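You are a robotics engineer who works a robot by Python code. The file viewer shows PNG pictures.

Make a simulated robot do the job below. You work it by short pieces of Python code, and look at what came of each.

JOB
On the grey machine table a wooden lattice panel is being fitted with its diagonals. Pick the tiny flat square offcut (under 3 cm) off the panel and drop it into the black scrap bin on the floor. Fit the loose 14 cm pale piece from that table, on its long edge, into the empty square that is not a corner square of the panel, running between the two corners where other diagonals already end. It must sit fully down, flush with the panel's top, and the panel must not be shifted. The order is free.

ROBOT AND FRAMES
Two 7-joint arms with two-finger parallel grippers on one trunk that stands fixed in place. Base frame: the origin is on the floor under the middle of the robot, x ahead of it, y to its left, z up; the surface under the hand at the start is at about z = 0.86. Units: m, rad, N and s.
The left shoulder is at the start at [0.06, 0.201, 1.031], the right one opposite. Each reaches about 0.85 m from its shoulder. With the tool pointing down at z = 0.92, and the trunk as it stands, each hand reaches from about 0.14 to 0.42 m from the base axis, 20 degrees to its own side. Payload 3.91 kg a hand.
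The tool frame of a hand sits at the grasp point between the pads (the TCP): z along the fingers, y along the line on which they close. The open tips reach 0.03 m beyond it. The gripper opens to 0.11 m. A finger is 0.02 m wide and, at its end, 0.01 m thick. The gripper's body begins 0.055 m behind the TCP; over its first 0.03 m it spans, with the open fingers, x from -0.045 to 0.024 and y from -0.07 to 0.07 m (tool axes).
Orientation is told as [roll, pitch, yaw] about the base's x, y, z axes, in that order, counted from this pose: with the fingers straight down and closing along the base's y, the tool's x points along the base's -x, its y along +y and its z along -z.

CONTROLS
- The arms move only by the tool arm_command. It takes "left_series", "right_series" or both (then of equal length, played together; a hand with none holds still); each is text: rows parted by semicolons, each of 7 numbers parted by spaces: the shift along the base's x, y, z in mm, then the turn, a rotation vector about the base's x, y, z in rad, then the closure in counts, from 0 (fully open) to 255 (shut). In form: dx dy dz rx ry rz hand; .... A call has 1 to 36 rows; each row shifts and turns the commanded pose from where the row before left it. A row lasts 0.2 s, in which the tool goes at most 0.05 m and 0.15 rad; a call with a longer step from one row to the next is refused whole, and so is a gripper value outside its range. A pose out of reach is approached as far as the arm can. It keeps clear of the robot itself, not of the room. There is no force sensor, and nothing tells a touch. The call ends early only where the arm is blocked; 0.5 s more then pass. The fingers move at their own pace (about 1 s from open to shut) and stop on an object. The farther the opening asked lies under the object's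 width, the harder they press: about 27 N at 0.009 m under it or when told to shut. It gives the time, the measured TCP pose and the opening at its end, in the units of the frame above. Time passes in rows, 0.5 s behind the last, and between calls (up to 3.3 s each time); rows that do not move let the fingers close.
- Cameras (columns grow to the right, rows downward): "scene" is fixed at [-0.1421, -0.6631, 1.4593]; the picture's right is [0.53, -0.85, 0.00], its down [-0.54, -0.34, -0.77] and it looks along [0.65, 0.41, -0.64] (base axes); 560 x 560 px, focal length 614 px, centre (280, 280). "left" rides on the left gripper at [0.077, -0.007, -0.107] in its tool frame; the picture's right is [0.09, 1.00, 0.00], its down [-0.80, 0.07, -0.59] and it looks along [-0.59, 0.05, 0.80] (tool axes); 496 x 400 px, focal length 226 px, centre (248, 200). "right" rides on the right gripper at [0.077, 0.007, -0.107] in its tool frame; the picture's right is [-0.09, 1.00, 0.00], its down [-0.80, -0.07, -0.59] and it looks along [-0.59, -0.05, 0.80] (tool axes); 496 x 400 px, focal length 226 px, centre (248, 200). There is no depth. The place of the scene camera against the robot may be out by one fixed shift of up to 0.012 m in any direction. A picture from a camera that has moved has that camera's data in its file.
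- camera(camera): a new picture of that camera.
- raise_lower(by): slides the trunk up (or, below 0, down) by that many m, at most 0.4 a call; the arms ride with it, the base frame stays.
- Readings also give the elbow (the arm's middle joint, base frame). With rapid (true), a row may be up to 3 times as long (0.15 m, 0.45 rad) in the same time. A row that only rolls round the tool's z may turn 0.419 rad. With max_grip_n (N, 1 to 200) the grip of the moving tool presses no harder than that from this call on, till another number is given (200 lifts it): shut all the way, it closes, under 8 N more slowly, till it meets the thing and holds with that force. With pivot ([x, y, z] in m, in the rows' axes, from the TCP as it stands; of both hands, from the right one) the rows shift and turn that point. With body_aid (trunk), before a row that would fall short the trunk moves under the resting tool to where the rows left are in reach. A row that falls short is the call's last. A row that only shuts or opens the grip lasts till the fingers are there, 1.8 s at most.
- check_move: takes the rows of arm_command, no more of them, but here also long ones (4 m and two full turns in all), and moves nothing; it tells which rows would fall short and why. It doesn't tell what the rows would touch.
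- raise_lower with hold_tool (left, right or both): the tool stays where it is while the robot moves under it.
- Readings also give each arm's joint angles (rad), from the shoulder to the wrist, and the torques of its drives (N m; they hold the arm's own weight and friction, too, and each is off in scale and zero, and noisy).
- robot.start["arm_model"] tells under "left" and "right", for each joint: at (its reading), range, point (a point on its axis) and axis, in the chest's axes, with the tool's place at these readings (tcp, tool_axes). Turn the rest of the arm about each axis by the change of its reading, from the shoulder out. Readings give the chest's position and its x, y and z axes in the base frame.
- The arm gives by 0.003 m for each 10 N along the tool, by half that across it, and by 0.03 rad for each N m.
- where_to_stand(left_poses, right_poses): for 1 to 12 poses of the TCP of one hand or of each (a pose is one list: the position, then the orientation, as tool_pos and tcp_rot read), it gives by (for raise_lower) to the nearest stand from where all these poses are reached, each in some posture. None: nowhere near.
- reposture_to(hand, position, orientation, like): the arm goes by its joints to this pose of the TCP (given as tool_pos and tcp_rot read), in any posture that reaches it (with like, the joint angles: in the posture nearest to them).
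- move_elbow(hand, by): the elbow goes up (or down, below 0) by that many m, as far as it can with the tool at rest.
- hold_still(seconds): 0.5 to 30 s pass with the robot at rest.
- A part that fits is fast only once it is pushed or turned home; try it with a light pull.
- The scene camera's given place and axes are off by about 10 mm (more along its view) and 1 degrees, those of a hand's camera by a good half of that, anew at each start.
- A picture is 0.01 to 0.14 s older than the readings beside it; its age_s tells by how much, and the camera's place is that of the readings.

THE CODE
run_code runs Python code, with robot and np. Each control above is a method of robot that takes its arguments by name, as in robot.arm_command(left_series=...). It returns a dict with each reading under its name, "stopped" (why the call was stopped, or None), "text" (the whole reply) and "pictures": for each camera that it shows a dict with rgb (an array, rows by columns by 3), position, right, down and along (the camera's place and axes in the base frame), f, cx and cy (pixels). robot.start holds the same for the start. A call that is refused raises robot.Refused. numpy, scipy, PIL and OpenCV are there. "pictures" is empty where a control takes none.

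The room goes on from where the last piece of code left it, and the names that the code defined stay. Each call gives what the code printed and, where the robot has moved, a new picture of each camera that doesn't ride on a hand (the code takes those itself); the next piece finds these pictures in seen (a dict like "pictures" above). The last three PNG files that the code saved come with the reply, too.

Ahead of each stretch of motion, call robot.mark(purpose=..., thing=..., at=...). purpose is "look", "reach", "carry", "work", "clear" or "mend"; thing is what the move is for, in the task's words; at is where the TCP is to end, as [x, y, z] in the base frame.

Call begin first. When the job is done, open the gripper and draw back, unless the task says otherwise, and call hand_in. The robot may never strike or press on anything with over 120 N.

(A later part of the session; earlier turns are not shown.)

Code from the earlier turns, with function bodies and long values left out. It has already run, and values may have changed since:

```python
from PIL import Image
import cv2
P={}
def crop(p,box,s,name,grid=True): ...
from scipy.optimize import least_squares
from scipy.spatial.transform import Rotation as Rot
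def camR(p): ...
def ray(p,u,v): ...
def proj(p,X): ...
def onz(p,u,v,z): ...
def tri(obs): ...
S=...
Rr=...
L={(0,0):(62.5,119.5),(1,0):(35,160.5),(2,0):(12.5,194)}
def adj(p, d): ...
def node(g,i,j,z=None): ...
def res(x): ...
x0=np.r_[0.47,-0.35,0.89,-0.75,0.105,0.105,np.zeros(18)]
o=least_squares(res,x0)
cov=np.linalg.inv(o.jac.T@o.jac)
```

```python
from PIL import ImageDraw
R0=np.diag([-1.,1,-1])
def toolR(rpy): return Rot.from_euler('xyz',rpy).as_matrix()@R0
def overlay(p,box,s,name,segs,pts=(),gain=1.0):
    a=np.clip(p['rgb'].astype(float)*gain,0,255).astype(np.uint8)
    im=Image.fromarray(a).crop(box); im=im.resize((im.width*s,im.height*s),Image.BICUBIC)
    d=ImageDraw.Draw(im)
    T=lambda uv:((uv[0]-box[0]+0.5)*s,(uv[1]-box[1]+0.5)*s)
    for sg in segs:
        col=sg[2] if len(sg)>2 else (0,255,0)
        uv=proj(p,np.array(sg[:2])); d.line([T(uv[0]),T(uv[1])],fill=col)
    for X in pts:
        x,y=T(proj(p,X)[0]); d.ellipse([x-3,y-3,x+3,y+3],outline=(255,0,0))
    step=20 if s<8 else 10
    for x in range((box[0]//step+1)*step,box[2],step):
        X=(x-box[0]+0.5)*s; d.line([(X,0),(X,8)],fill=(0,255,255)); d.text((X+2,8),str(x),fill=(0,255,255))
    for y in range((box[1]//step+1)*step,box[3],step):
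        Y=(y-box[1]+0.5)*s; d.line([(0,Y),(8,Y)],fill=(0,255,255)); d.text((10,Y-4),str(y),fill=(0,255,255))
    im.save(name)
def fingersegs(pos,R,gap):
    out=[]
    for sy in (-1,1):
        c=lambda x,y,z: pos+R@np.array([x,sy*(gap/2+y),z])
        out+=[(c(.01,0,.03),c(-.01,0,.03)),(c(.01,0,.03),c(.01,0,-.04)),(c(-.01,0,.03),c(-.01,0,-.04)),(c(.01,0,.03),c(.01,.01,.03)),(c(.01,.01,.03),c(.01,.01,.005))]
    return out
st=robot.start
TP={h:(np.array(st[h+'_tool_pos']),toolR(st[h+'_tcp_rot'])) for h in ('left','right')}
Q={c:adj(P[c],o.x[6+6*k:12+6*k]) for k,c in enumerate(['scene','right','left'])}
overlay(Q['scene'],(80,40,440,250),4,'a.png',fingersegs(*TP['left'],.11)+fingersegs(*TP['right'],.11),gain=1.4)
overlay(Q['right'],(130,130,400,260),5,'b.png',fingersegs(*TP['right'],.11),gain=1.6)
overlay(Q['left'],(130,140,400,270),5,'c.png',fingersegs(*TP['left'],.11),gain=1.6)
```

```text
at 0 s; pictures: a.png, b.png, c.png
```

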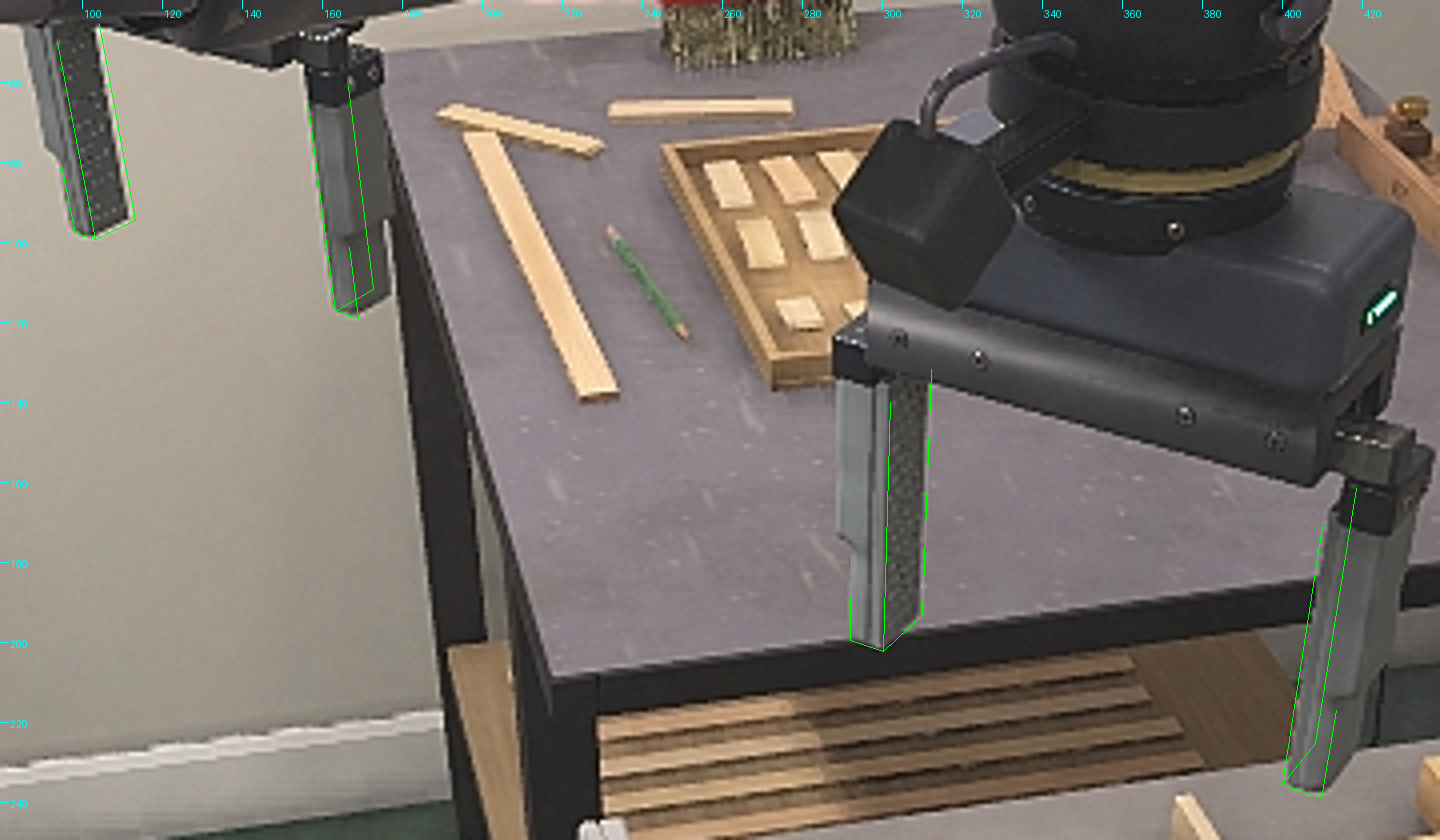

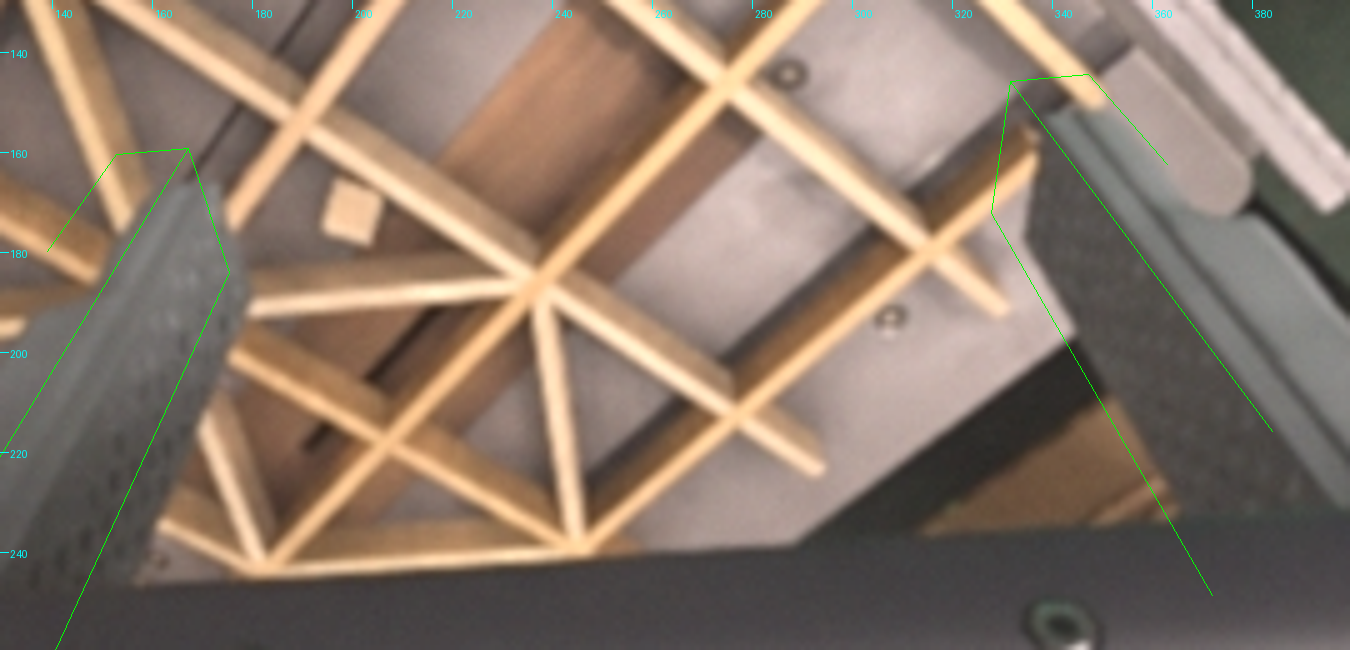

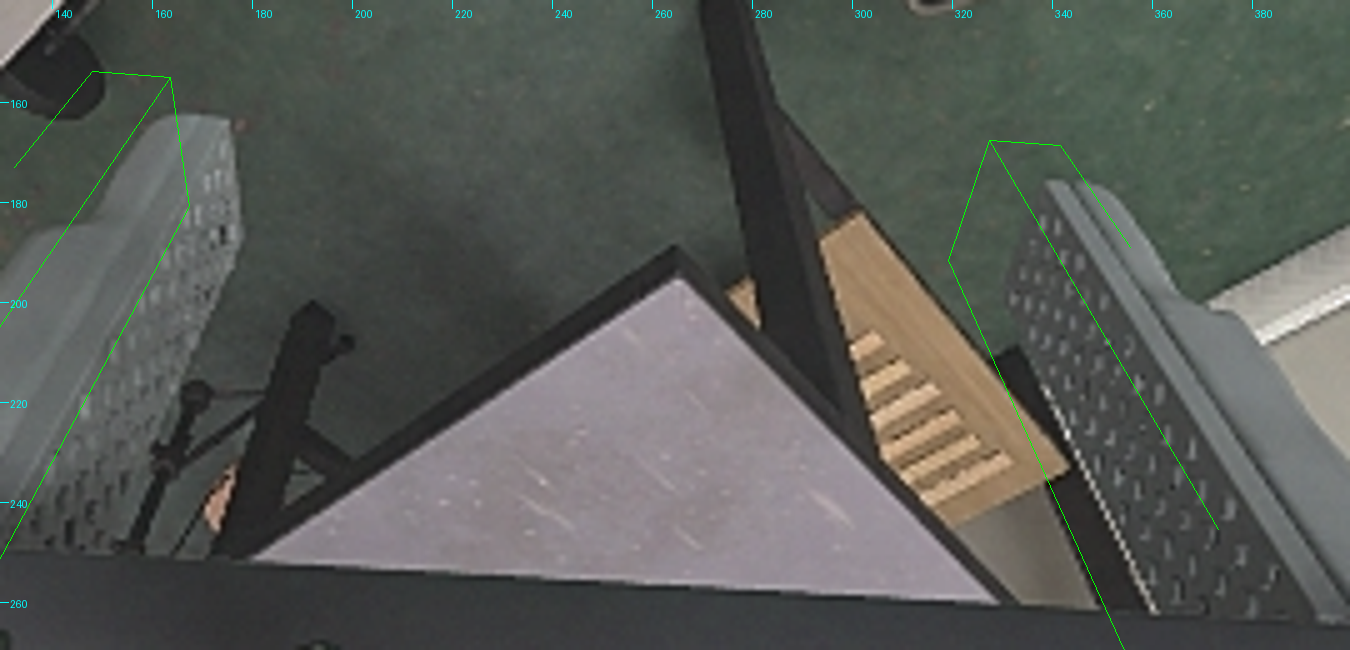

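```python
FO={ # cam, hand: (sx,sy)->uv
 ('scene','right'):{(1,1):(299.5,201.3),(-1,1):(309,194),(1,-1):(401.5,235)},
 ('scene','left'):{(1,1):(102,98.5),(-1,1):(111.3,94),(1,-1):(163,116.5)},
 ('right','right'):{(1,-1):(173.3,166.3),(-1,-1):(179.5,188.5),(1,1):(338.5,153),(-1,1):(334.5,177)},
 ('left','left'):{(1,-1):(175.7,163.3),(-1,-1):(178,187),(1,1):(338.7,175.7),(-1,1):(330.5,198)}}
SC={('scene','right'):[(398.3,149.7),(375.7,143.3),(324,129.3),(304,124)],
    ('right','right'):[(113,269),(177.5,265.5),(342.3,255.7),(413.5,251.5)],
    ('left','left'):[(123,270.7),(193,274.3),(353.3,283),(415.5,286)]}
CN=['scene','right','left']
def res2(x):
    out=list(res(x[:24]))
    Qs={c:adj(P[c],x[6+6*k:12+6*k]) for k,c in enumerate(CN)}
    hw,zt,xs,zs,y1,y2=x[24:30]
    dP={'left':x[30:33],'right':x[33:36]}
    out+=[(hw-0.0095)/0.0007,(zt-0.0297)/0.0005]+list(x[30:36]/0.0005)
    for (c,h),D in FO.items():
        pos,R=TP[h]; pos=pos+(dP[h] if c=='scene' else 0)
        for (sx,sy),uv in D.items(): out+=list((proj(Qs[c],pos+R@np.array([sx*hw,sy*0.055,zt]))[0]-uv)/0.8)
    for (c,h),D in SC.items():
        pos,R=TP[h]; pos=pos+(dP[h] if c=='scene' else 0)
        for y,uv in zip([-y2,-y1,y1,y2],D): out+=list((proj(Qs[c],pos+R@np.array([xs,y,zs]))[0]-uv)/0.6)
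    return np.array(out)
o2=least_squares(res2,np.r_[o.x,0.01,0.03,0.024,-0.065,0.028,0.05,np.zeros(6)])
print(o2.x[:6].round(4)); print(o2.x[6:24].reshape(3,6).round(4)); print(o2.x[24:].round(4)); print(res2(o2.x).round(1))
cov=np.linalg.inv(o2.jac.T@o2.jac); print(np.sqrt(np.diag(cov))[:24].round(4))
Q={c:adj(P[c],o2.x[6+6*k:12+6*k]) for k,c in enumerate(CN)}
print('offcut',tri([(Q['scene'],455.5,343.5),(Q['right'],200,172)]))
print('piece',tri([(Q['scene'],269,278),(Q['right'],350,149.5),(Q['left'],95,83.5)]),tri([(Q['scene'],292.8,340),(Q['right'],297.5,96.5)]))
print('screw',tri([(Q['scene'],340.7,347),(Q['right'],264.5,124)]), tri([(Q['right'],287.3,144.5),(Q['left'],17.5,63.5)]),tri([(Q['right'],307.5,193),(Q['left'],79,142.7)]))
```

```text
[ 0.4851 -0.3379  0.8831 -0.7763  0.1049  0.1051]
[[-0.0075  0.0014  0.0052  0.0093 -0.001  -0.0033]
 [-0.0061 -0.0009  0.0017  0.0082 -0.0048 -0.0022]
 [-0.0064 -0.0058 -0.0019 -0.0026  0.0032  0.0006]]
[ 0.0092  0.0296  0.022  -0.0629  0.0251  0.0458  0.     -0.0002 -0.0003
 -0.0001 -0.0003 -0.0001]
[ 0.   1.   0.6  0.3  0.1  0.4 -0.6 -0.1  1.   0.8 -0.6  0.5 -0.1  0.2
  1.3 -0.8 -0.1 -0.8  0.2 -0.2 -0.9  0.4  0.9  0.1 -0.4 -0.1 -1.1  0.2
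  0.7  0.8 -0.1 -0.3  2.7  0.3 -1.2 -0.2 -0.3  1.1  0.2  1.4  0.6 -1.2
 -1.3 -0.9  1.1 -1.1  1.  -0.4  0.3  1.1  0.1  0.1 -0.1  0.8  0.8  1.
 -0.5 -0.8  0.   0.   0.5  0.3 -0.9  0.1 -1.6 -0.2  0.4  1.4 -0.8 -0.4
  0.1 -0.5 -0.4  0.4 -0.2  0.2 -1.7 -1.5 -0.5 -0.4  0.5  0.1 -0.4 -0.2
  0.1 -0.5 -0.6 -0.2 -0.6 -0.1  1.  -0.3  0.3 -1.5 -1.3 -0.7  0.1 -0.3
 -0.1 -0.5 -0.9 -0.5 -1.  -0.6  0.3 -0.2 -1.5 -0.4 -1.5 -0.2  0.4  0.3
  0.9 -0.3 -0.4  0.1 -0.2 -0.6 -0.5  0.1 -0.1  0.6  0.2  0.4  0.   0.1
  0.1  0.3  0.3 -0.2  0.2  0.   0.1  0.1  0.5 -0.  -0.8  0.1 -0.6 -0.3
  0.7  0.3]
[0.0011 0.0006 0.0013 0.002  0.0004 0.0004 0.0018 0.0016 0.002  0.002
 0.0024 0.0017 0.0002 0.0005 0.0006 0.0024 0.002  0.0018 0.0003 0.0006
 0.0006 0.0032 0.0023 0.0018]
offcut (array([ 0.46000329, -0.55573867,  0.86538738]), [array([ 0.5, -0.3]), array([ 0.2, -0.3])])
piece (array([ 0.43369761, -0.27953497,  0.8753659 ]), [array([-0.1, -0. ]), array([-0. , -0.2]), array([-0. ,  0.3])]) (array([ 0.33558742, -0.37817187,  0.88492005]), [array([-0.1, -0. ]), array([-0.1,  0.1])])
screw (array([ 0.38084709, -0.42692179,  0.85825091]), [array([ 0.6, -0.1]), array([ 0.4, -0.3])]) (array([ 0.42068338, -0.38796272,  0.8605338 ]), [array([ 0.1, -0.4]), array([-0. ,  0.5])]) (array([ 0.53243127, -0.34378166,  0.86070709]), [array([ 0.1, -0.4]), array([-0.1,  0.5])])
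at 0 s; pictures: none, as the robot has not moved
```

```python
g=o2.x[:6].copy()
def latsegs(g,t=0.007,h=0.024,diag=True):
    out=[]
    for i in range(4):
        for s in (-1,1):
            out.append((node(g,i+s*t/2/g[4],-0.45),node(g,i+s*t/2/g[4],4.45)))
        out.append((node(g,i-t/2/g[4],-0.45,g[2]-h),node(g,i-t/2/g[4],4.45,g[2]-h),(255,0,255)))
    for j in range(5):
        for s in (-1,1):
            out.append((node(g,-0.45,j+s*t/2/g[5]),node(g,3.45,j+s*t/2/g[5])))
        out.append((node(g,-0.45,j+t/2/g[5],g[2]-h),node(g,3.45,j+t/2/g[5],g[2]-h),(255,0,255)))
    return out
overlay(Q['scene'],(290,270,480,400),7,'a.png',latsegs(g),gain=1.4)
overlay(Q['right'],(160,60,370,230),6,'b.png',latsegs(g),gain=1.2)
overlay(Q['left'],(0,0,130,220),6,'c.png',latsegs(g),gain=1.2)
for uv in [(444.3,343),(457,336),(466.6,344),(454,351.7)]: print(onz(Q['scene'],*uv,0.866).round(4))
for uv in [(269,278),(292.8,340)]: print(onz(Q['scene'],*uv,0.883).round(4))
print(onz(Q['scene'],292.6,352.4,0.859))
print(onz(Q['right'],350,149.5,0.883),onz(Q['right'],297.5,96.5,0.883),onz(Q['left'],95,84,0.883))
```

```text
[ 0.4516 -0.5425  0.866 ]
[ 0.4729 -0.5524  0.866 ]
[ 0.4653 -0.5682  0.866 ]
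[ 0.4433 -0.5588  0.866 ]
[ 0.4261 -0.2846  0.883 ]
[ 0.3373 -0.3774  0.883 ]
[ 0.33783977 -0.37710381  0.859     ]
[ 0.43036571 -0.28289598  0.883     ] [ 0.33596575 -0.37763604  0.883     ] [ 0.432274   -0.27499059  0.883     ]
at 0 s; pictures: a.png, b.png, c.png
```

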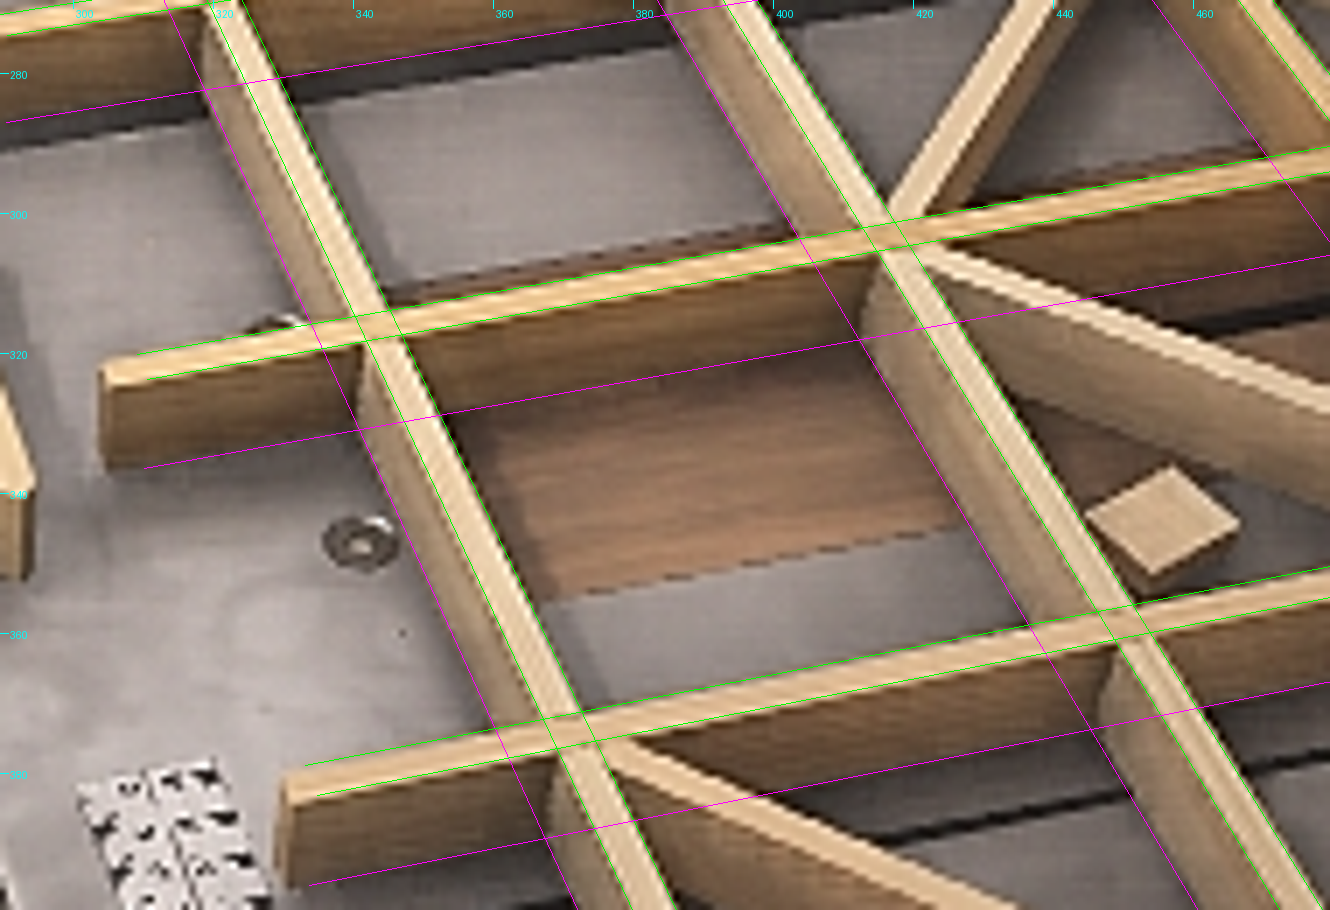

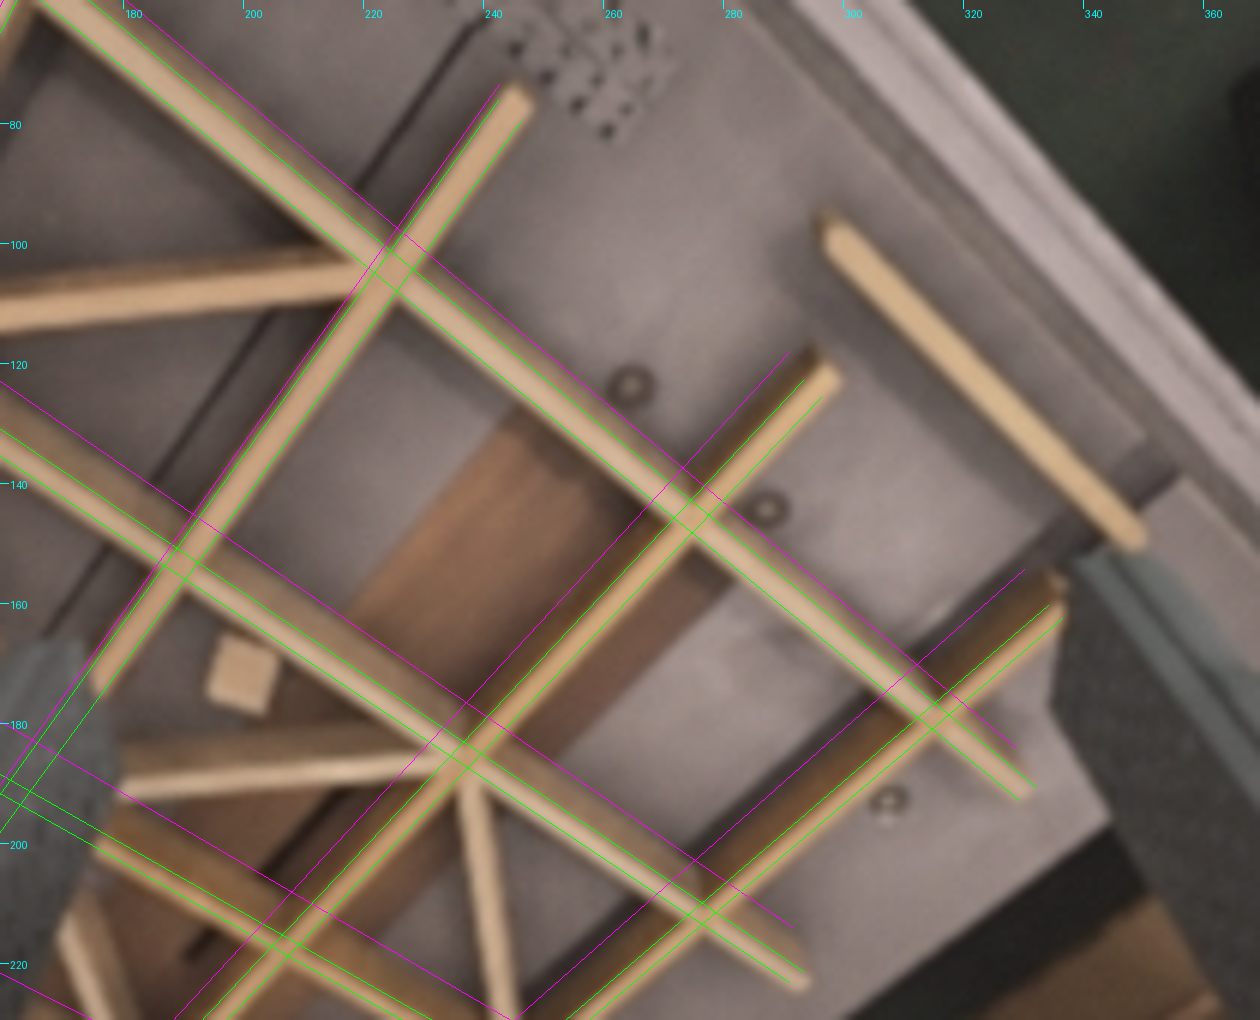

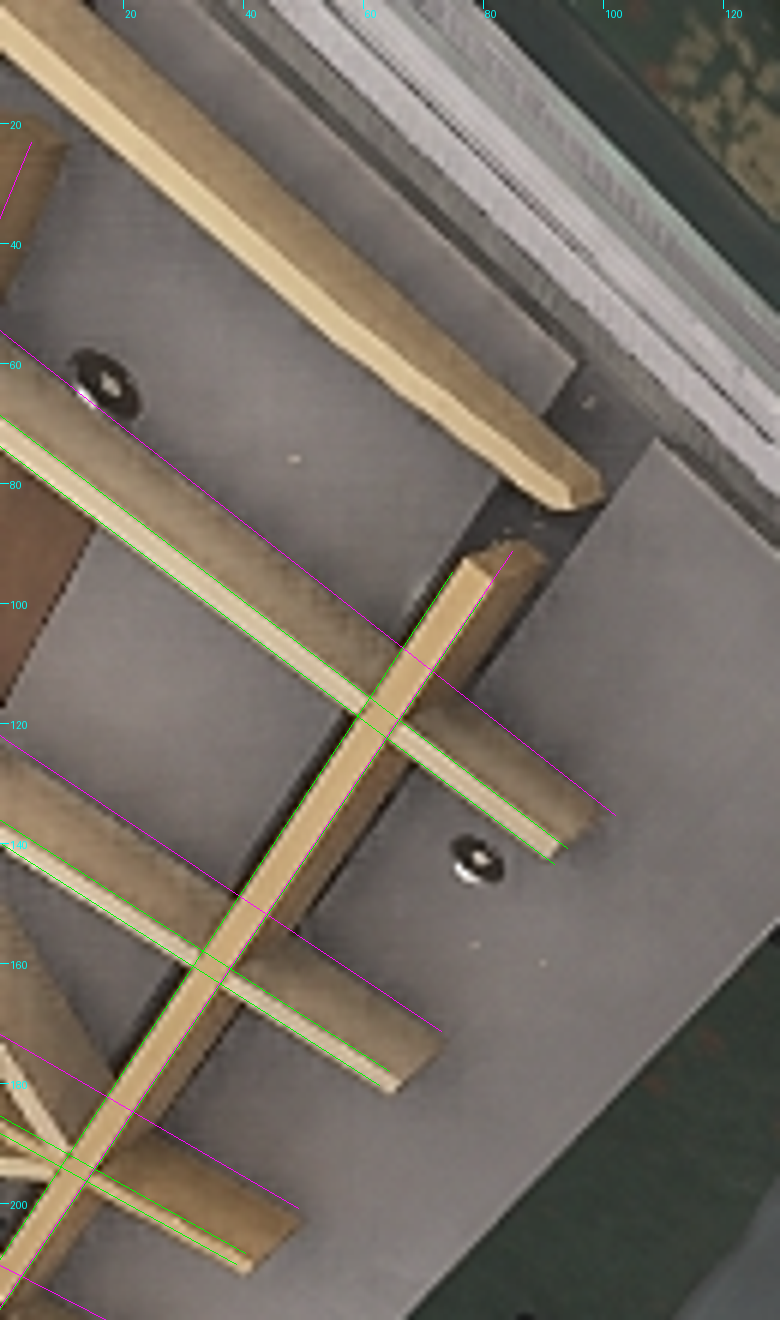

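```python
def avg(c,n=6):
    rs=[robot.camera(camera=c)['pictures'][c] for _ in range(n)]
    p=dict(rs[0]); p['rgb']=np.mean([r['rgb'].astype(float) for r in rs],0).round().astype(np.uint8)
    print(c,np.std([r['rgb'].astype(float) for r in rs],0).mean(),np.std([r['position'] for r in rs],0))
    return p
PA={c:avg(c,3) for c in CN}
overlay(PA['left'],(0,0,110,100),12,'a.png',[],gain=1.3)
overlay(PA['scene'],(255,268,305,360),12,'b.png',[],gain=1.3)
overlay(PA['right'],(285,85,365,160),12,'c.png',[],gain=1.3)
```

```text
scene 0.5379167822261465 [0. 0. 0.]
right 1.765118801450837 [0. 0. 0.]
left 0.92355175651355 [5.55111512e-17 0.00000000e+00 0.00000000e+00]
at 0 s; pictures: a.png, b.png, c.png
```

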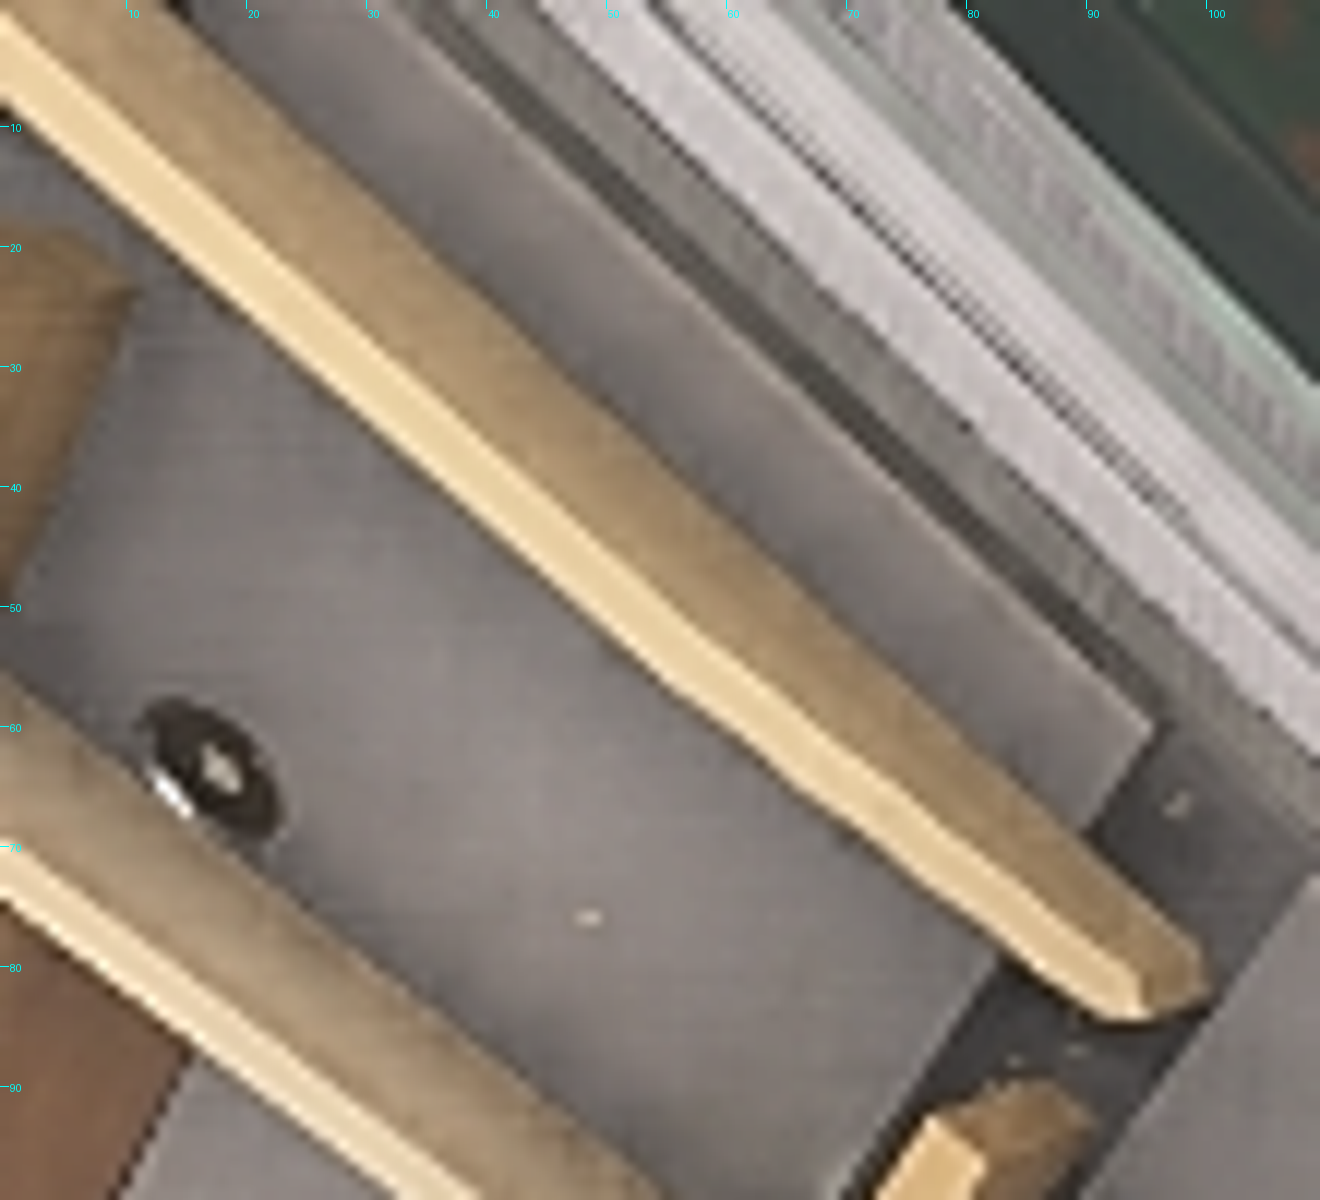

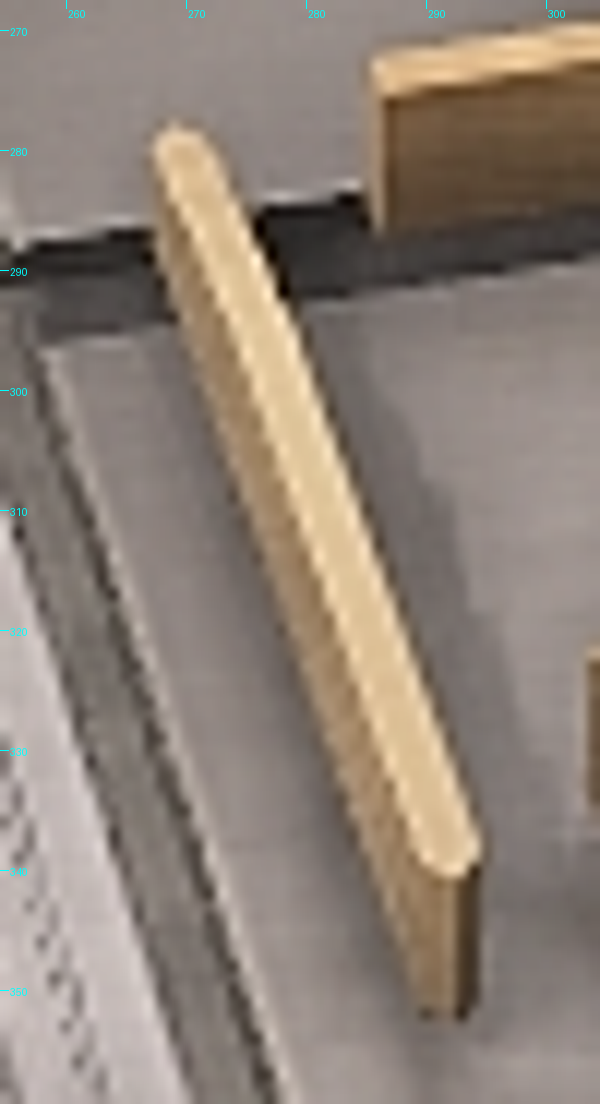

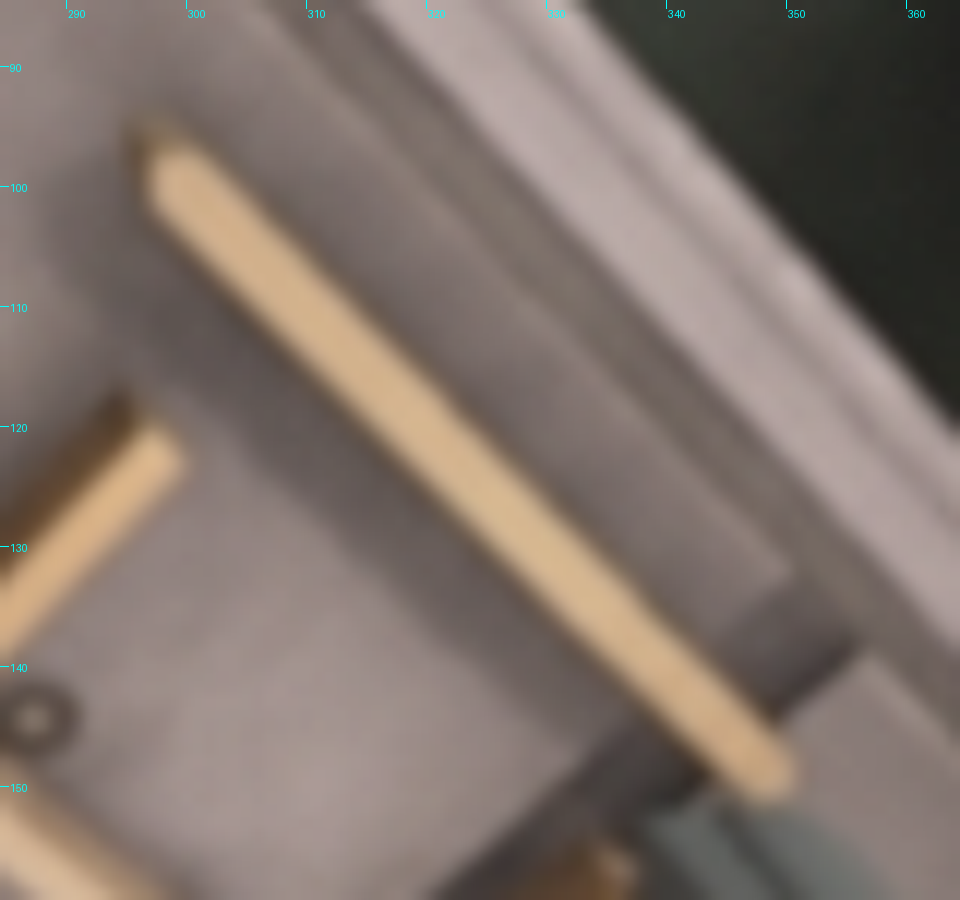

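```python
QA={c:dict(Q[c],rgb=PA[c]['rgb']) for c in CN}
def rect(p,O,ex,ey,xr,yr,res=0.00015,gain=1.2):
    xs=np.arange(xr[0],xr[1],res); ys=np.arange(yr[1],yr[0],-res)
    XX,YY=np.meshgrid(xs,ys); W=O+XX[...,None]*ex+YY[...,None]*ey
    uv=proj(p,W.reshape(-1,3)).reshape(*XX.shape,2).astype(np.float32)
    im=cv2.remap(p['rgb'],uv[...,0],uv[...,1],cv2.INTER_CUBIC)
    im=Image.fromarray(np.clip(im*gain,0,255).astype(np.uint8)); d=ImageDraw.Draw(im)
    for x in np.arange(np.ceil(xr[0]*100)/100,xr[1],0.01):
        X=(x-xr[0])/res; d.line([(X,0),(X,8)],fill=(0,255,255)); d.text((X+2,8),f'{x*1000:.0f}',fill=(0,255,255))
    for y in np.arange(np.ceil(yr[0]*100)/100,yr[1],0.01):
        Y=(yr[1]-y)/res; d.line([(0,Y),(8,Y)],fill=(0,255,255)); d.text((10,Y-4),f'{y*1000:.0f}',fill=(0,255,255))
    im.info['m']=(xr[0],yr[1],res)
    return im
def rl(im,pts,col=(0,255,0),closed=False):
    x0,y1,res=im.info['m']; d=ImageDraw.Draw(im)
    q=[((x-x0)/res,(y1-y)/res) for x,y in pts]
    d.line(q+([q[0]] if closed else []),fill=col); return im
def stack(ims,name,vert=True):
    if vert:
        o_=Image.new('RGB',(max(i.width for i in ims),sum(i.height for i in ims))); y=0
        for i in ims: o_.paste(i,(0,y)); y+=i.height
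    else:
        o_=Image.new('RGB',(sum(i.width for i in ims),max(i.height for i in ims))); x=0
        for i in ims: o_.paste(i,(x,0)); x+=i.width
    o_.save(name)
Ea=np.array([0.3366,-0.3775,0.883]); Eb=np.array([0.4337,-0.2795,0.883])
ez=np.array([0,0,1.]); ex=(Eb-Ea)/np.linalg.norm(Eb-Ea); ey=np.cross(ez,ex); C=(Ea+Eb)/2
print(C,np.arctan2(ex[1],ex[0]),np.linalg.norm(Eb-Ea))
ims=[rl(rect(QA[c],C,ex,ey,(-0.085,0.085),(-0.025,0.025)),[(-.069,0),(-.0655,.0035),(.0655,.0035),(.069,0),(.0655,-.0035),(-.0655,-.0035)],closed=True) for c in CN]
stack(ims,'a.png')
ims=[rl(rect(QA[c],C+ey*0.0035,ex,ez,(-0.085,0.085),(-0.035,0.015)),[(-.0655,0),(.0655,0),(.0655,-.023),(-.0655,-.023)],closed=True) for c in ['left','scene']]
stack(ims,'b.png')
e1=np.array([np.cos(g[3]),np.sin(g[3]),0]); e2=np.array([np.sin(g[3]),-np.cos(g[3]),0])
ims=[rect(QA[c],node(g,0,0),e1,-e2,(-0.13,0.37),(-0.47,0.08),res=0.0007) for c in ['scene','right']]
stack(ims,'c.png',False)
```

```text
[ 0.38515 -0.3285   0.883  ] 0.7900111496409047 0.13795800085533275
at 0 s; pictures: a.png, b.png, c.png
```

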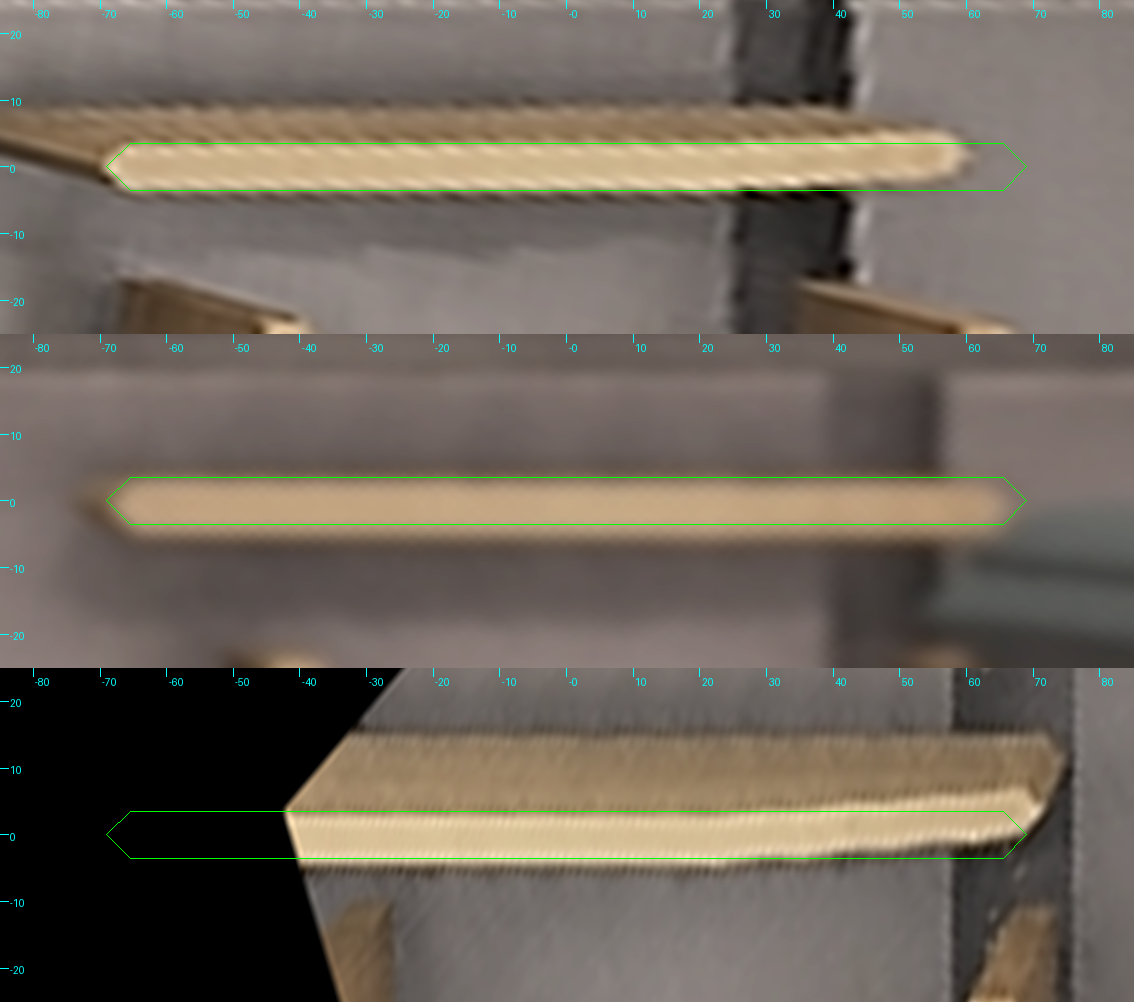

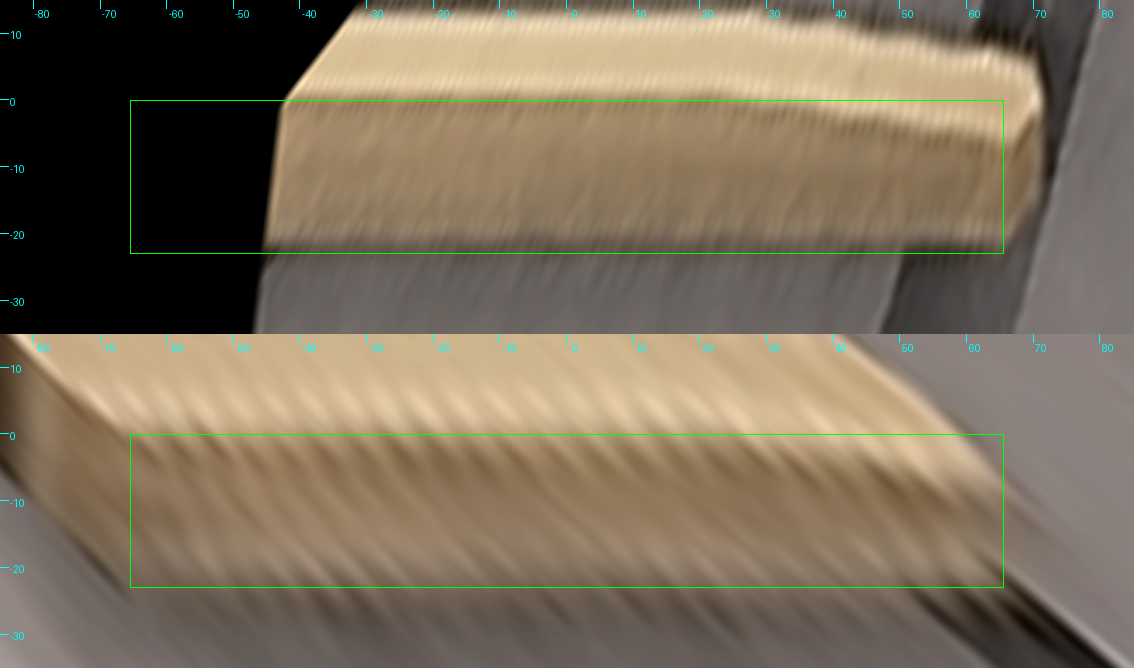

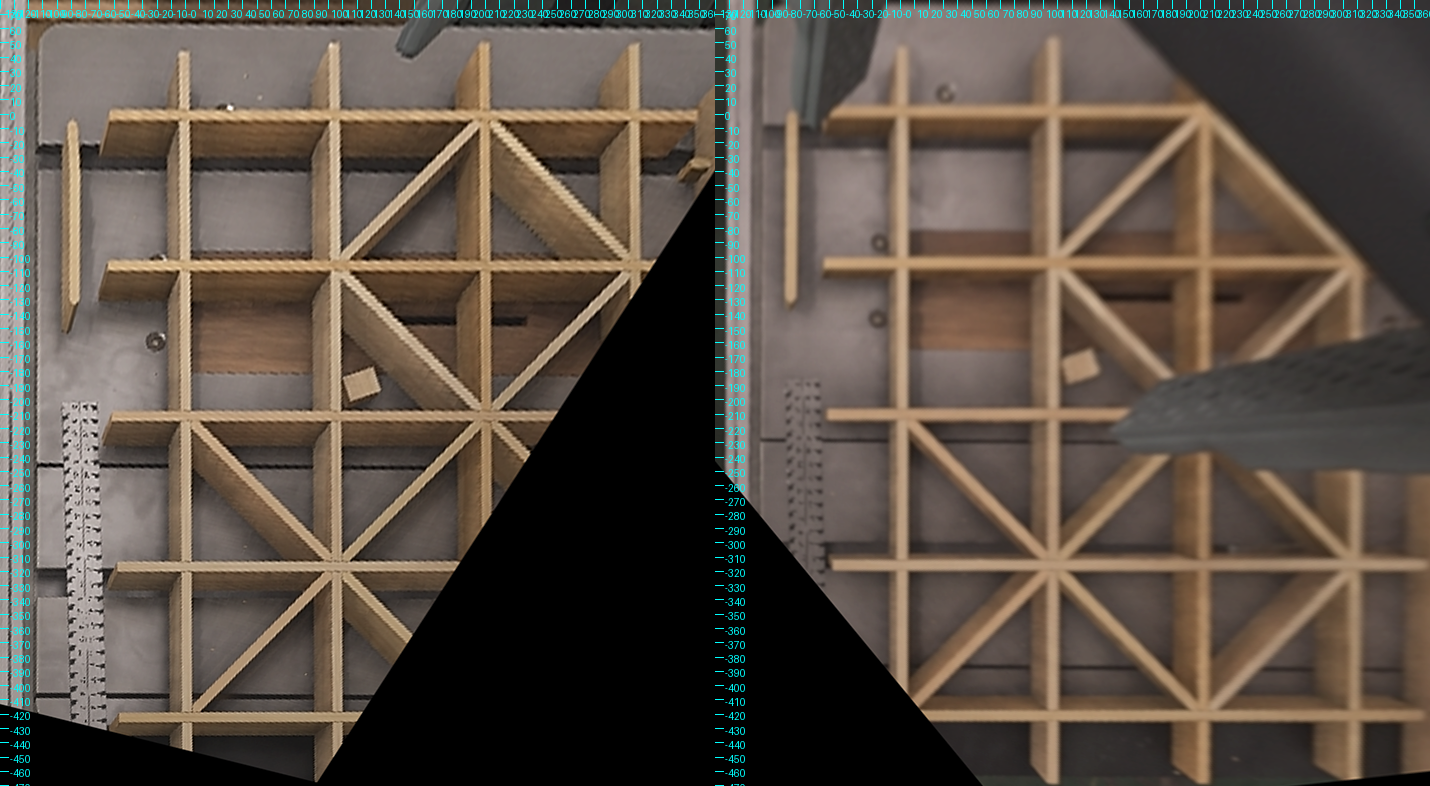

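```python
overlay(QA['scene'],(30,260,190,480),5,'a.png',[],gain=1.8)
print('b1',tri([(Q['scene'],132.5,347),(Q['left'],301.5,81.5),(Q['right'],427,96)]))
print('b2',tri([(Q['scene'],154.5,289.5),(Q['left'],313,141),(Q['right'],431,145)]))
print('b3',tri([(Q['scene'],54,282),(Q['left'],390,117)]))
print('tube',tri([(Q['scene'],72.5,290),(Q['left'],361.7,92)]))
zb=tri([(Q['scene'],132.5,347),(Q['left'],301.5,81.5)])[0][2]
print([onz(Q['left'],*uv,zb).round(3) for uv in [(301,82),(390,48),(390,118),(313,142)]])
Co=np.array([0.459,-0.5555,0.865])
ims=[rect(QA[c],Co,np.array([1.,0,0]),np.array([0,1.,0]),(-0.04,0.04),(-0.04,0.04),res=0.00012) for c in ['scene','right']]
stack(ims,'b.png',False)
print(node(g,0.5,1.5),node(g,0,2),node(g,1,1))
print(robot.where_to_stand(right_poses=[[0.385,-0.329,0.895,0,0,0.79],[0.412,-0.487,0.895,0,0,0],[0.459,-0.5555,0.891,0,0,-0.435]])['text'])
```

```text
b1 (array([0.45777962, 0.08739925, 0.50698977]), [array([-1.5, -0.6]), array([-0.5,  0.7]), array([-0.8, -0.3])])
b2 (array([0.62647432, 0.1673181 , 0.50504757]), [array([-0. , -0.1]), array([ 0.1, -0.1]), array([-0.2,  0.1])])
b3 (array([0.52893119, 0.39350658, 0.49751798]), [array([1.8, 0.1]), array([ 1.4, -0.7])])
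tube (array([0.45157784, 0.22153756, 0.60886069]), [array([0.4, 0. ]), array([ 0.4, -0.2])])
[array([0.458, 0.088, 0.504]), array([0.358, 0.304, 0.504]), array([0.533, 0.387, 0.504]), array([0.631, 0.168, 0.504])]
[ 0.41210558 -0.48705521  0.88311286] [ 0.33789119 -0.48780872  0.88311286] [ 0.48631997 -0.4863017   0.88311286]
by: 0.0
at 0 s; pictures: scene, a.png, b.png
```

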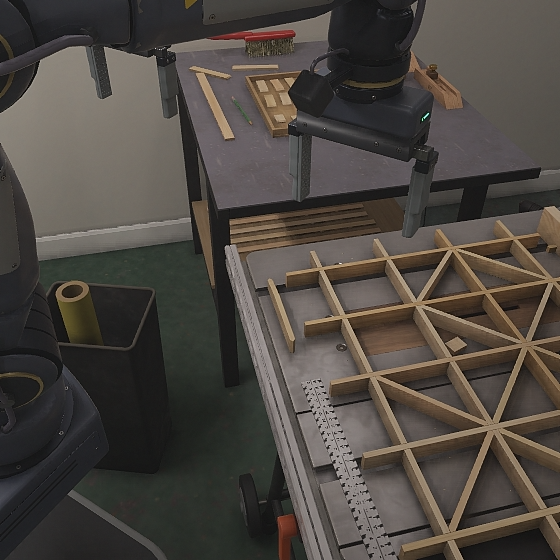

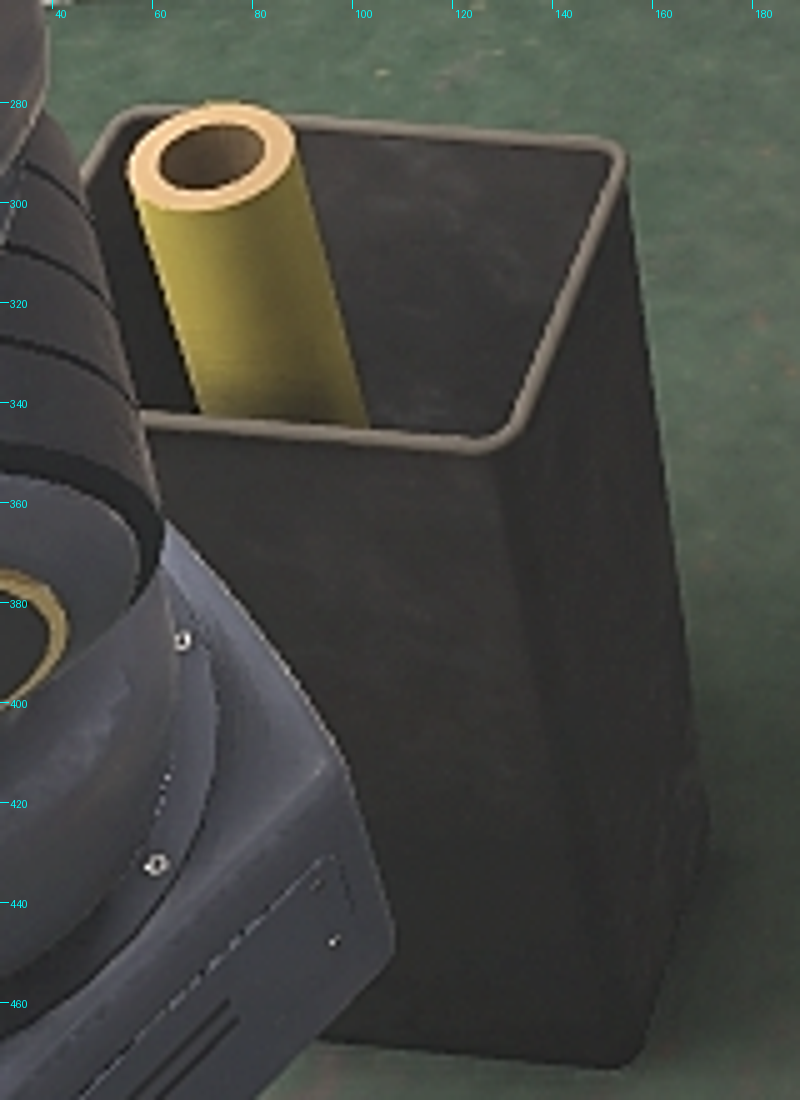

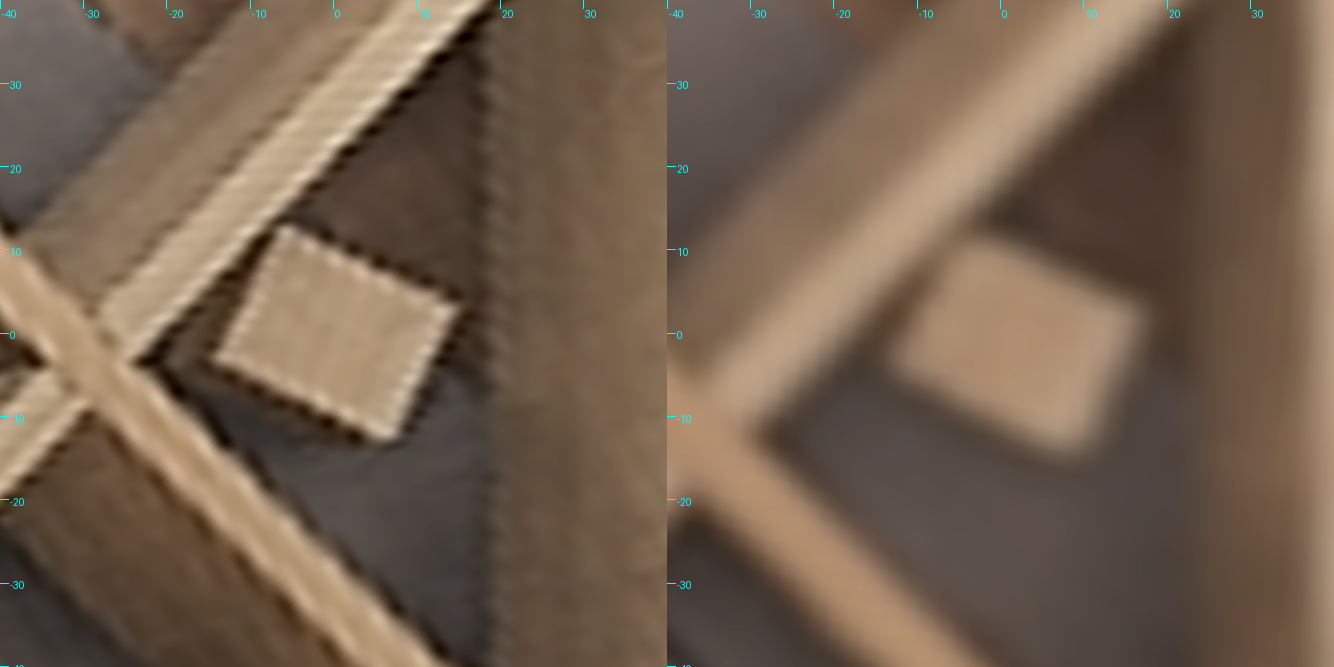

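```python
from scipy.spatial.transform import Slerp
from scipy.interpolate import PchipInterpolator
def cnt(gap): return int(round(255*(1-gap/0.11)))
CMD={h:[np.array(st[h+'_tool_pos']),Rot.from_euler('xyz',st[h+'_tcp_rot']),0] for h in ('left','right')}
def mkrows(h,poses):
    p,r,c=CMD[h]; rows=[]
    for (p2,r2,c2) in poses:
        d=(np.array(p2)-p)*1000; w=(r2*r.inv()).as_rotvec()
        rows.append(' '.join([f'{v:.3f}' for v in d]+[f'{v:.5f}' for v in w]+[str(int(round(c2)))]))
        p,r,c=np.array(p2),r2,c2
    return '; '.join(rows),[p,r,c]
def path(h,wps,n=None,vmax=0.042,wmax=0.13,ease=True):
    # wps: list of (pos, rpy, closure); smooth curve through them
    p,r,c=CMD[h]
    Pp=np.array([p]+[w[0] for w in wps],float); E=np.array([r.as_euler('xyz')]+[w[1] for w in wps],float); Cc=np.array([c]+[w[2] for w in wps],float)
    seg=np.maximum(np.maximum(np.linalg.norm(np.diff(Pp,axis=0),axis=1)/vmax,np.linalg.norm(np.diff(E,axis=0),axis=1)/wmax),1e-3)
    s=np.r_[0,np.cumsum(seg)]
    f=PchipInterpolator(s,np.c_[Pp,E,Cc])
    auto=n is None
    if auto: n=max(2,int(np.ceil(s[-1]*1.15)))
    while True:
        t=np.arange(0,n+1)/n
        u=(0.45*t+0.55*(3*t**2-2*t**3)) if ease else t
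        V=f(u*s[-1])
        if not auto or (np.linalg.norm(np.diff(V[:,:3],axis=0),axis=1).max()<0.049 and np.linalg.norm(np.diff(V[:,3:6],axis=0),axis=1).max()<0.145): break
        n+=1
    return [(v[:3],Rot.from_euler('xyz',v[3:6]),v[6]) for v in V[1:]]
LOG=[]
def show(r):
    for h in ('right','left'):
        if h=='left' and not SHOWL: continue
        print(h,'pos',r[h+'_tool_pos'],'rot',r[h+'_tcp_rot'],'gap',r[h+'_finger_gap'],'| cmd',CMD[h][0].round(4),CMD[h][1].as_euler('xyz').round(4))
        print('  q',r[h+'_joint angles'],'tau',r[h+'_joint torques'])
    print('  t',r['time'],'stopped',r['stopped'],'chest',r['chest position'])
SHOWL=False
def go(right=None,left=None,check=False,**kw):
    a={};new={}
    for h,ps in (('right',right),('left',left)):
        if ps is not None: a[h+'_series'],new[h]=mkrows(h,ps)
    if check:
        r=robot.check_move(**a); print(r['text']); return r
    r=robot.arm_command(**a,**kw); CMD.update(new); LOG.append(r); show(r); return r
pre=path('right',[([0.3853,-0.3288,0.945],[0,0,0.79],cnt(0.034))])
print(len(pre)); go(pre,check=True)
go(pre+path('right',[([0.3853,-0.3288,0.895],[0,0,0.79],174)])[-1:]+[(np.array([0.412,-0.487,0.93]),Rot.from_euler('xyz',[0,0,0]),255),(np.array([0.412,-0.487,0.894]),Rot.from_euler('xyz',[0,0,0]),255),(np.array([0.4595,-0.5555,0.891]),Rot.from_euler('xyz',[0,0,-0.435]),255)],check=True)
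```

```text
8
every row is in reach
every row is in reach
at 0 s; pictures: scene
```

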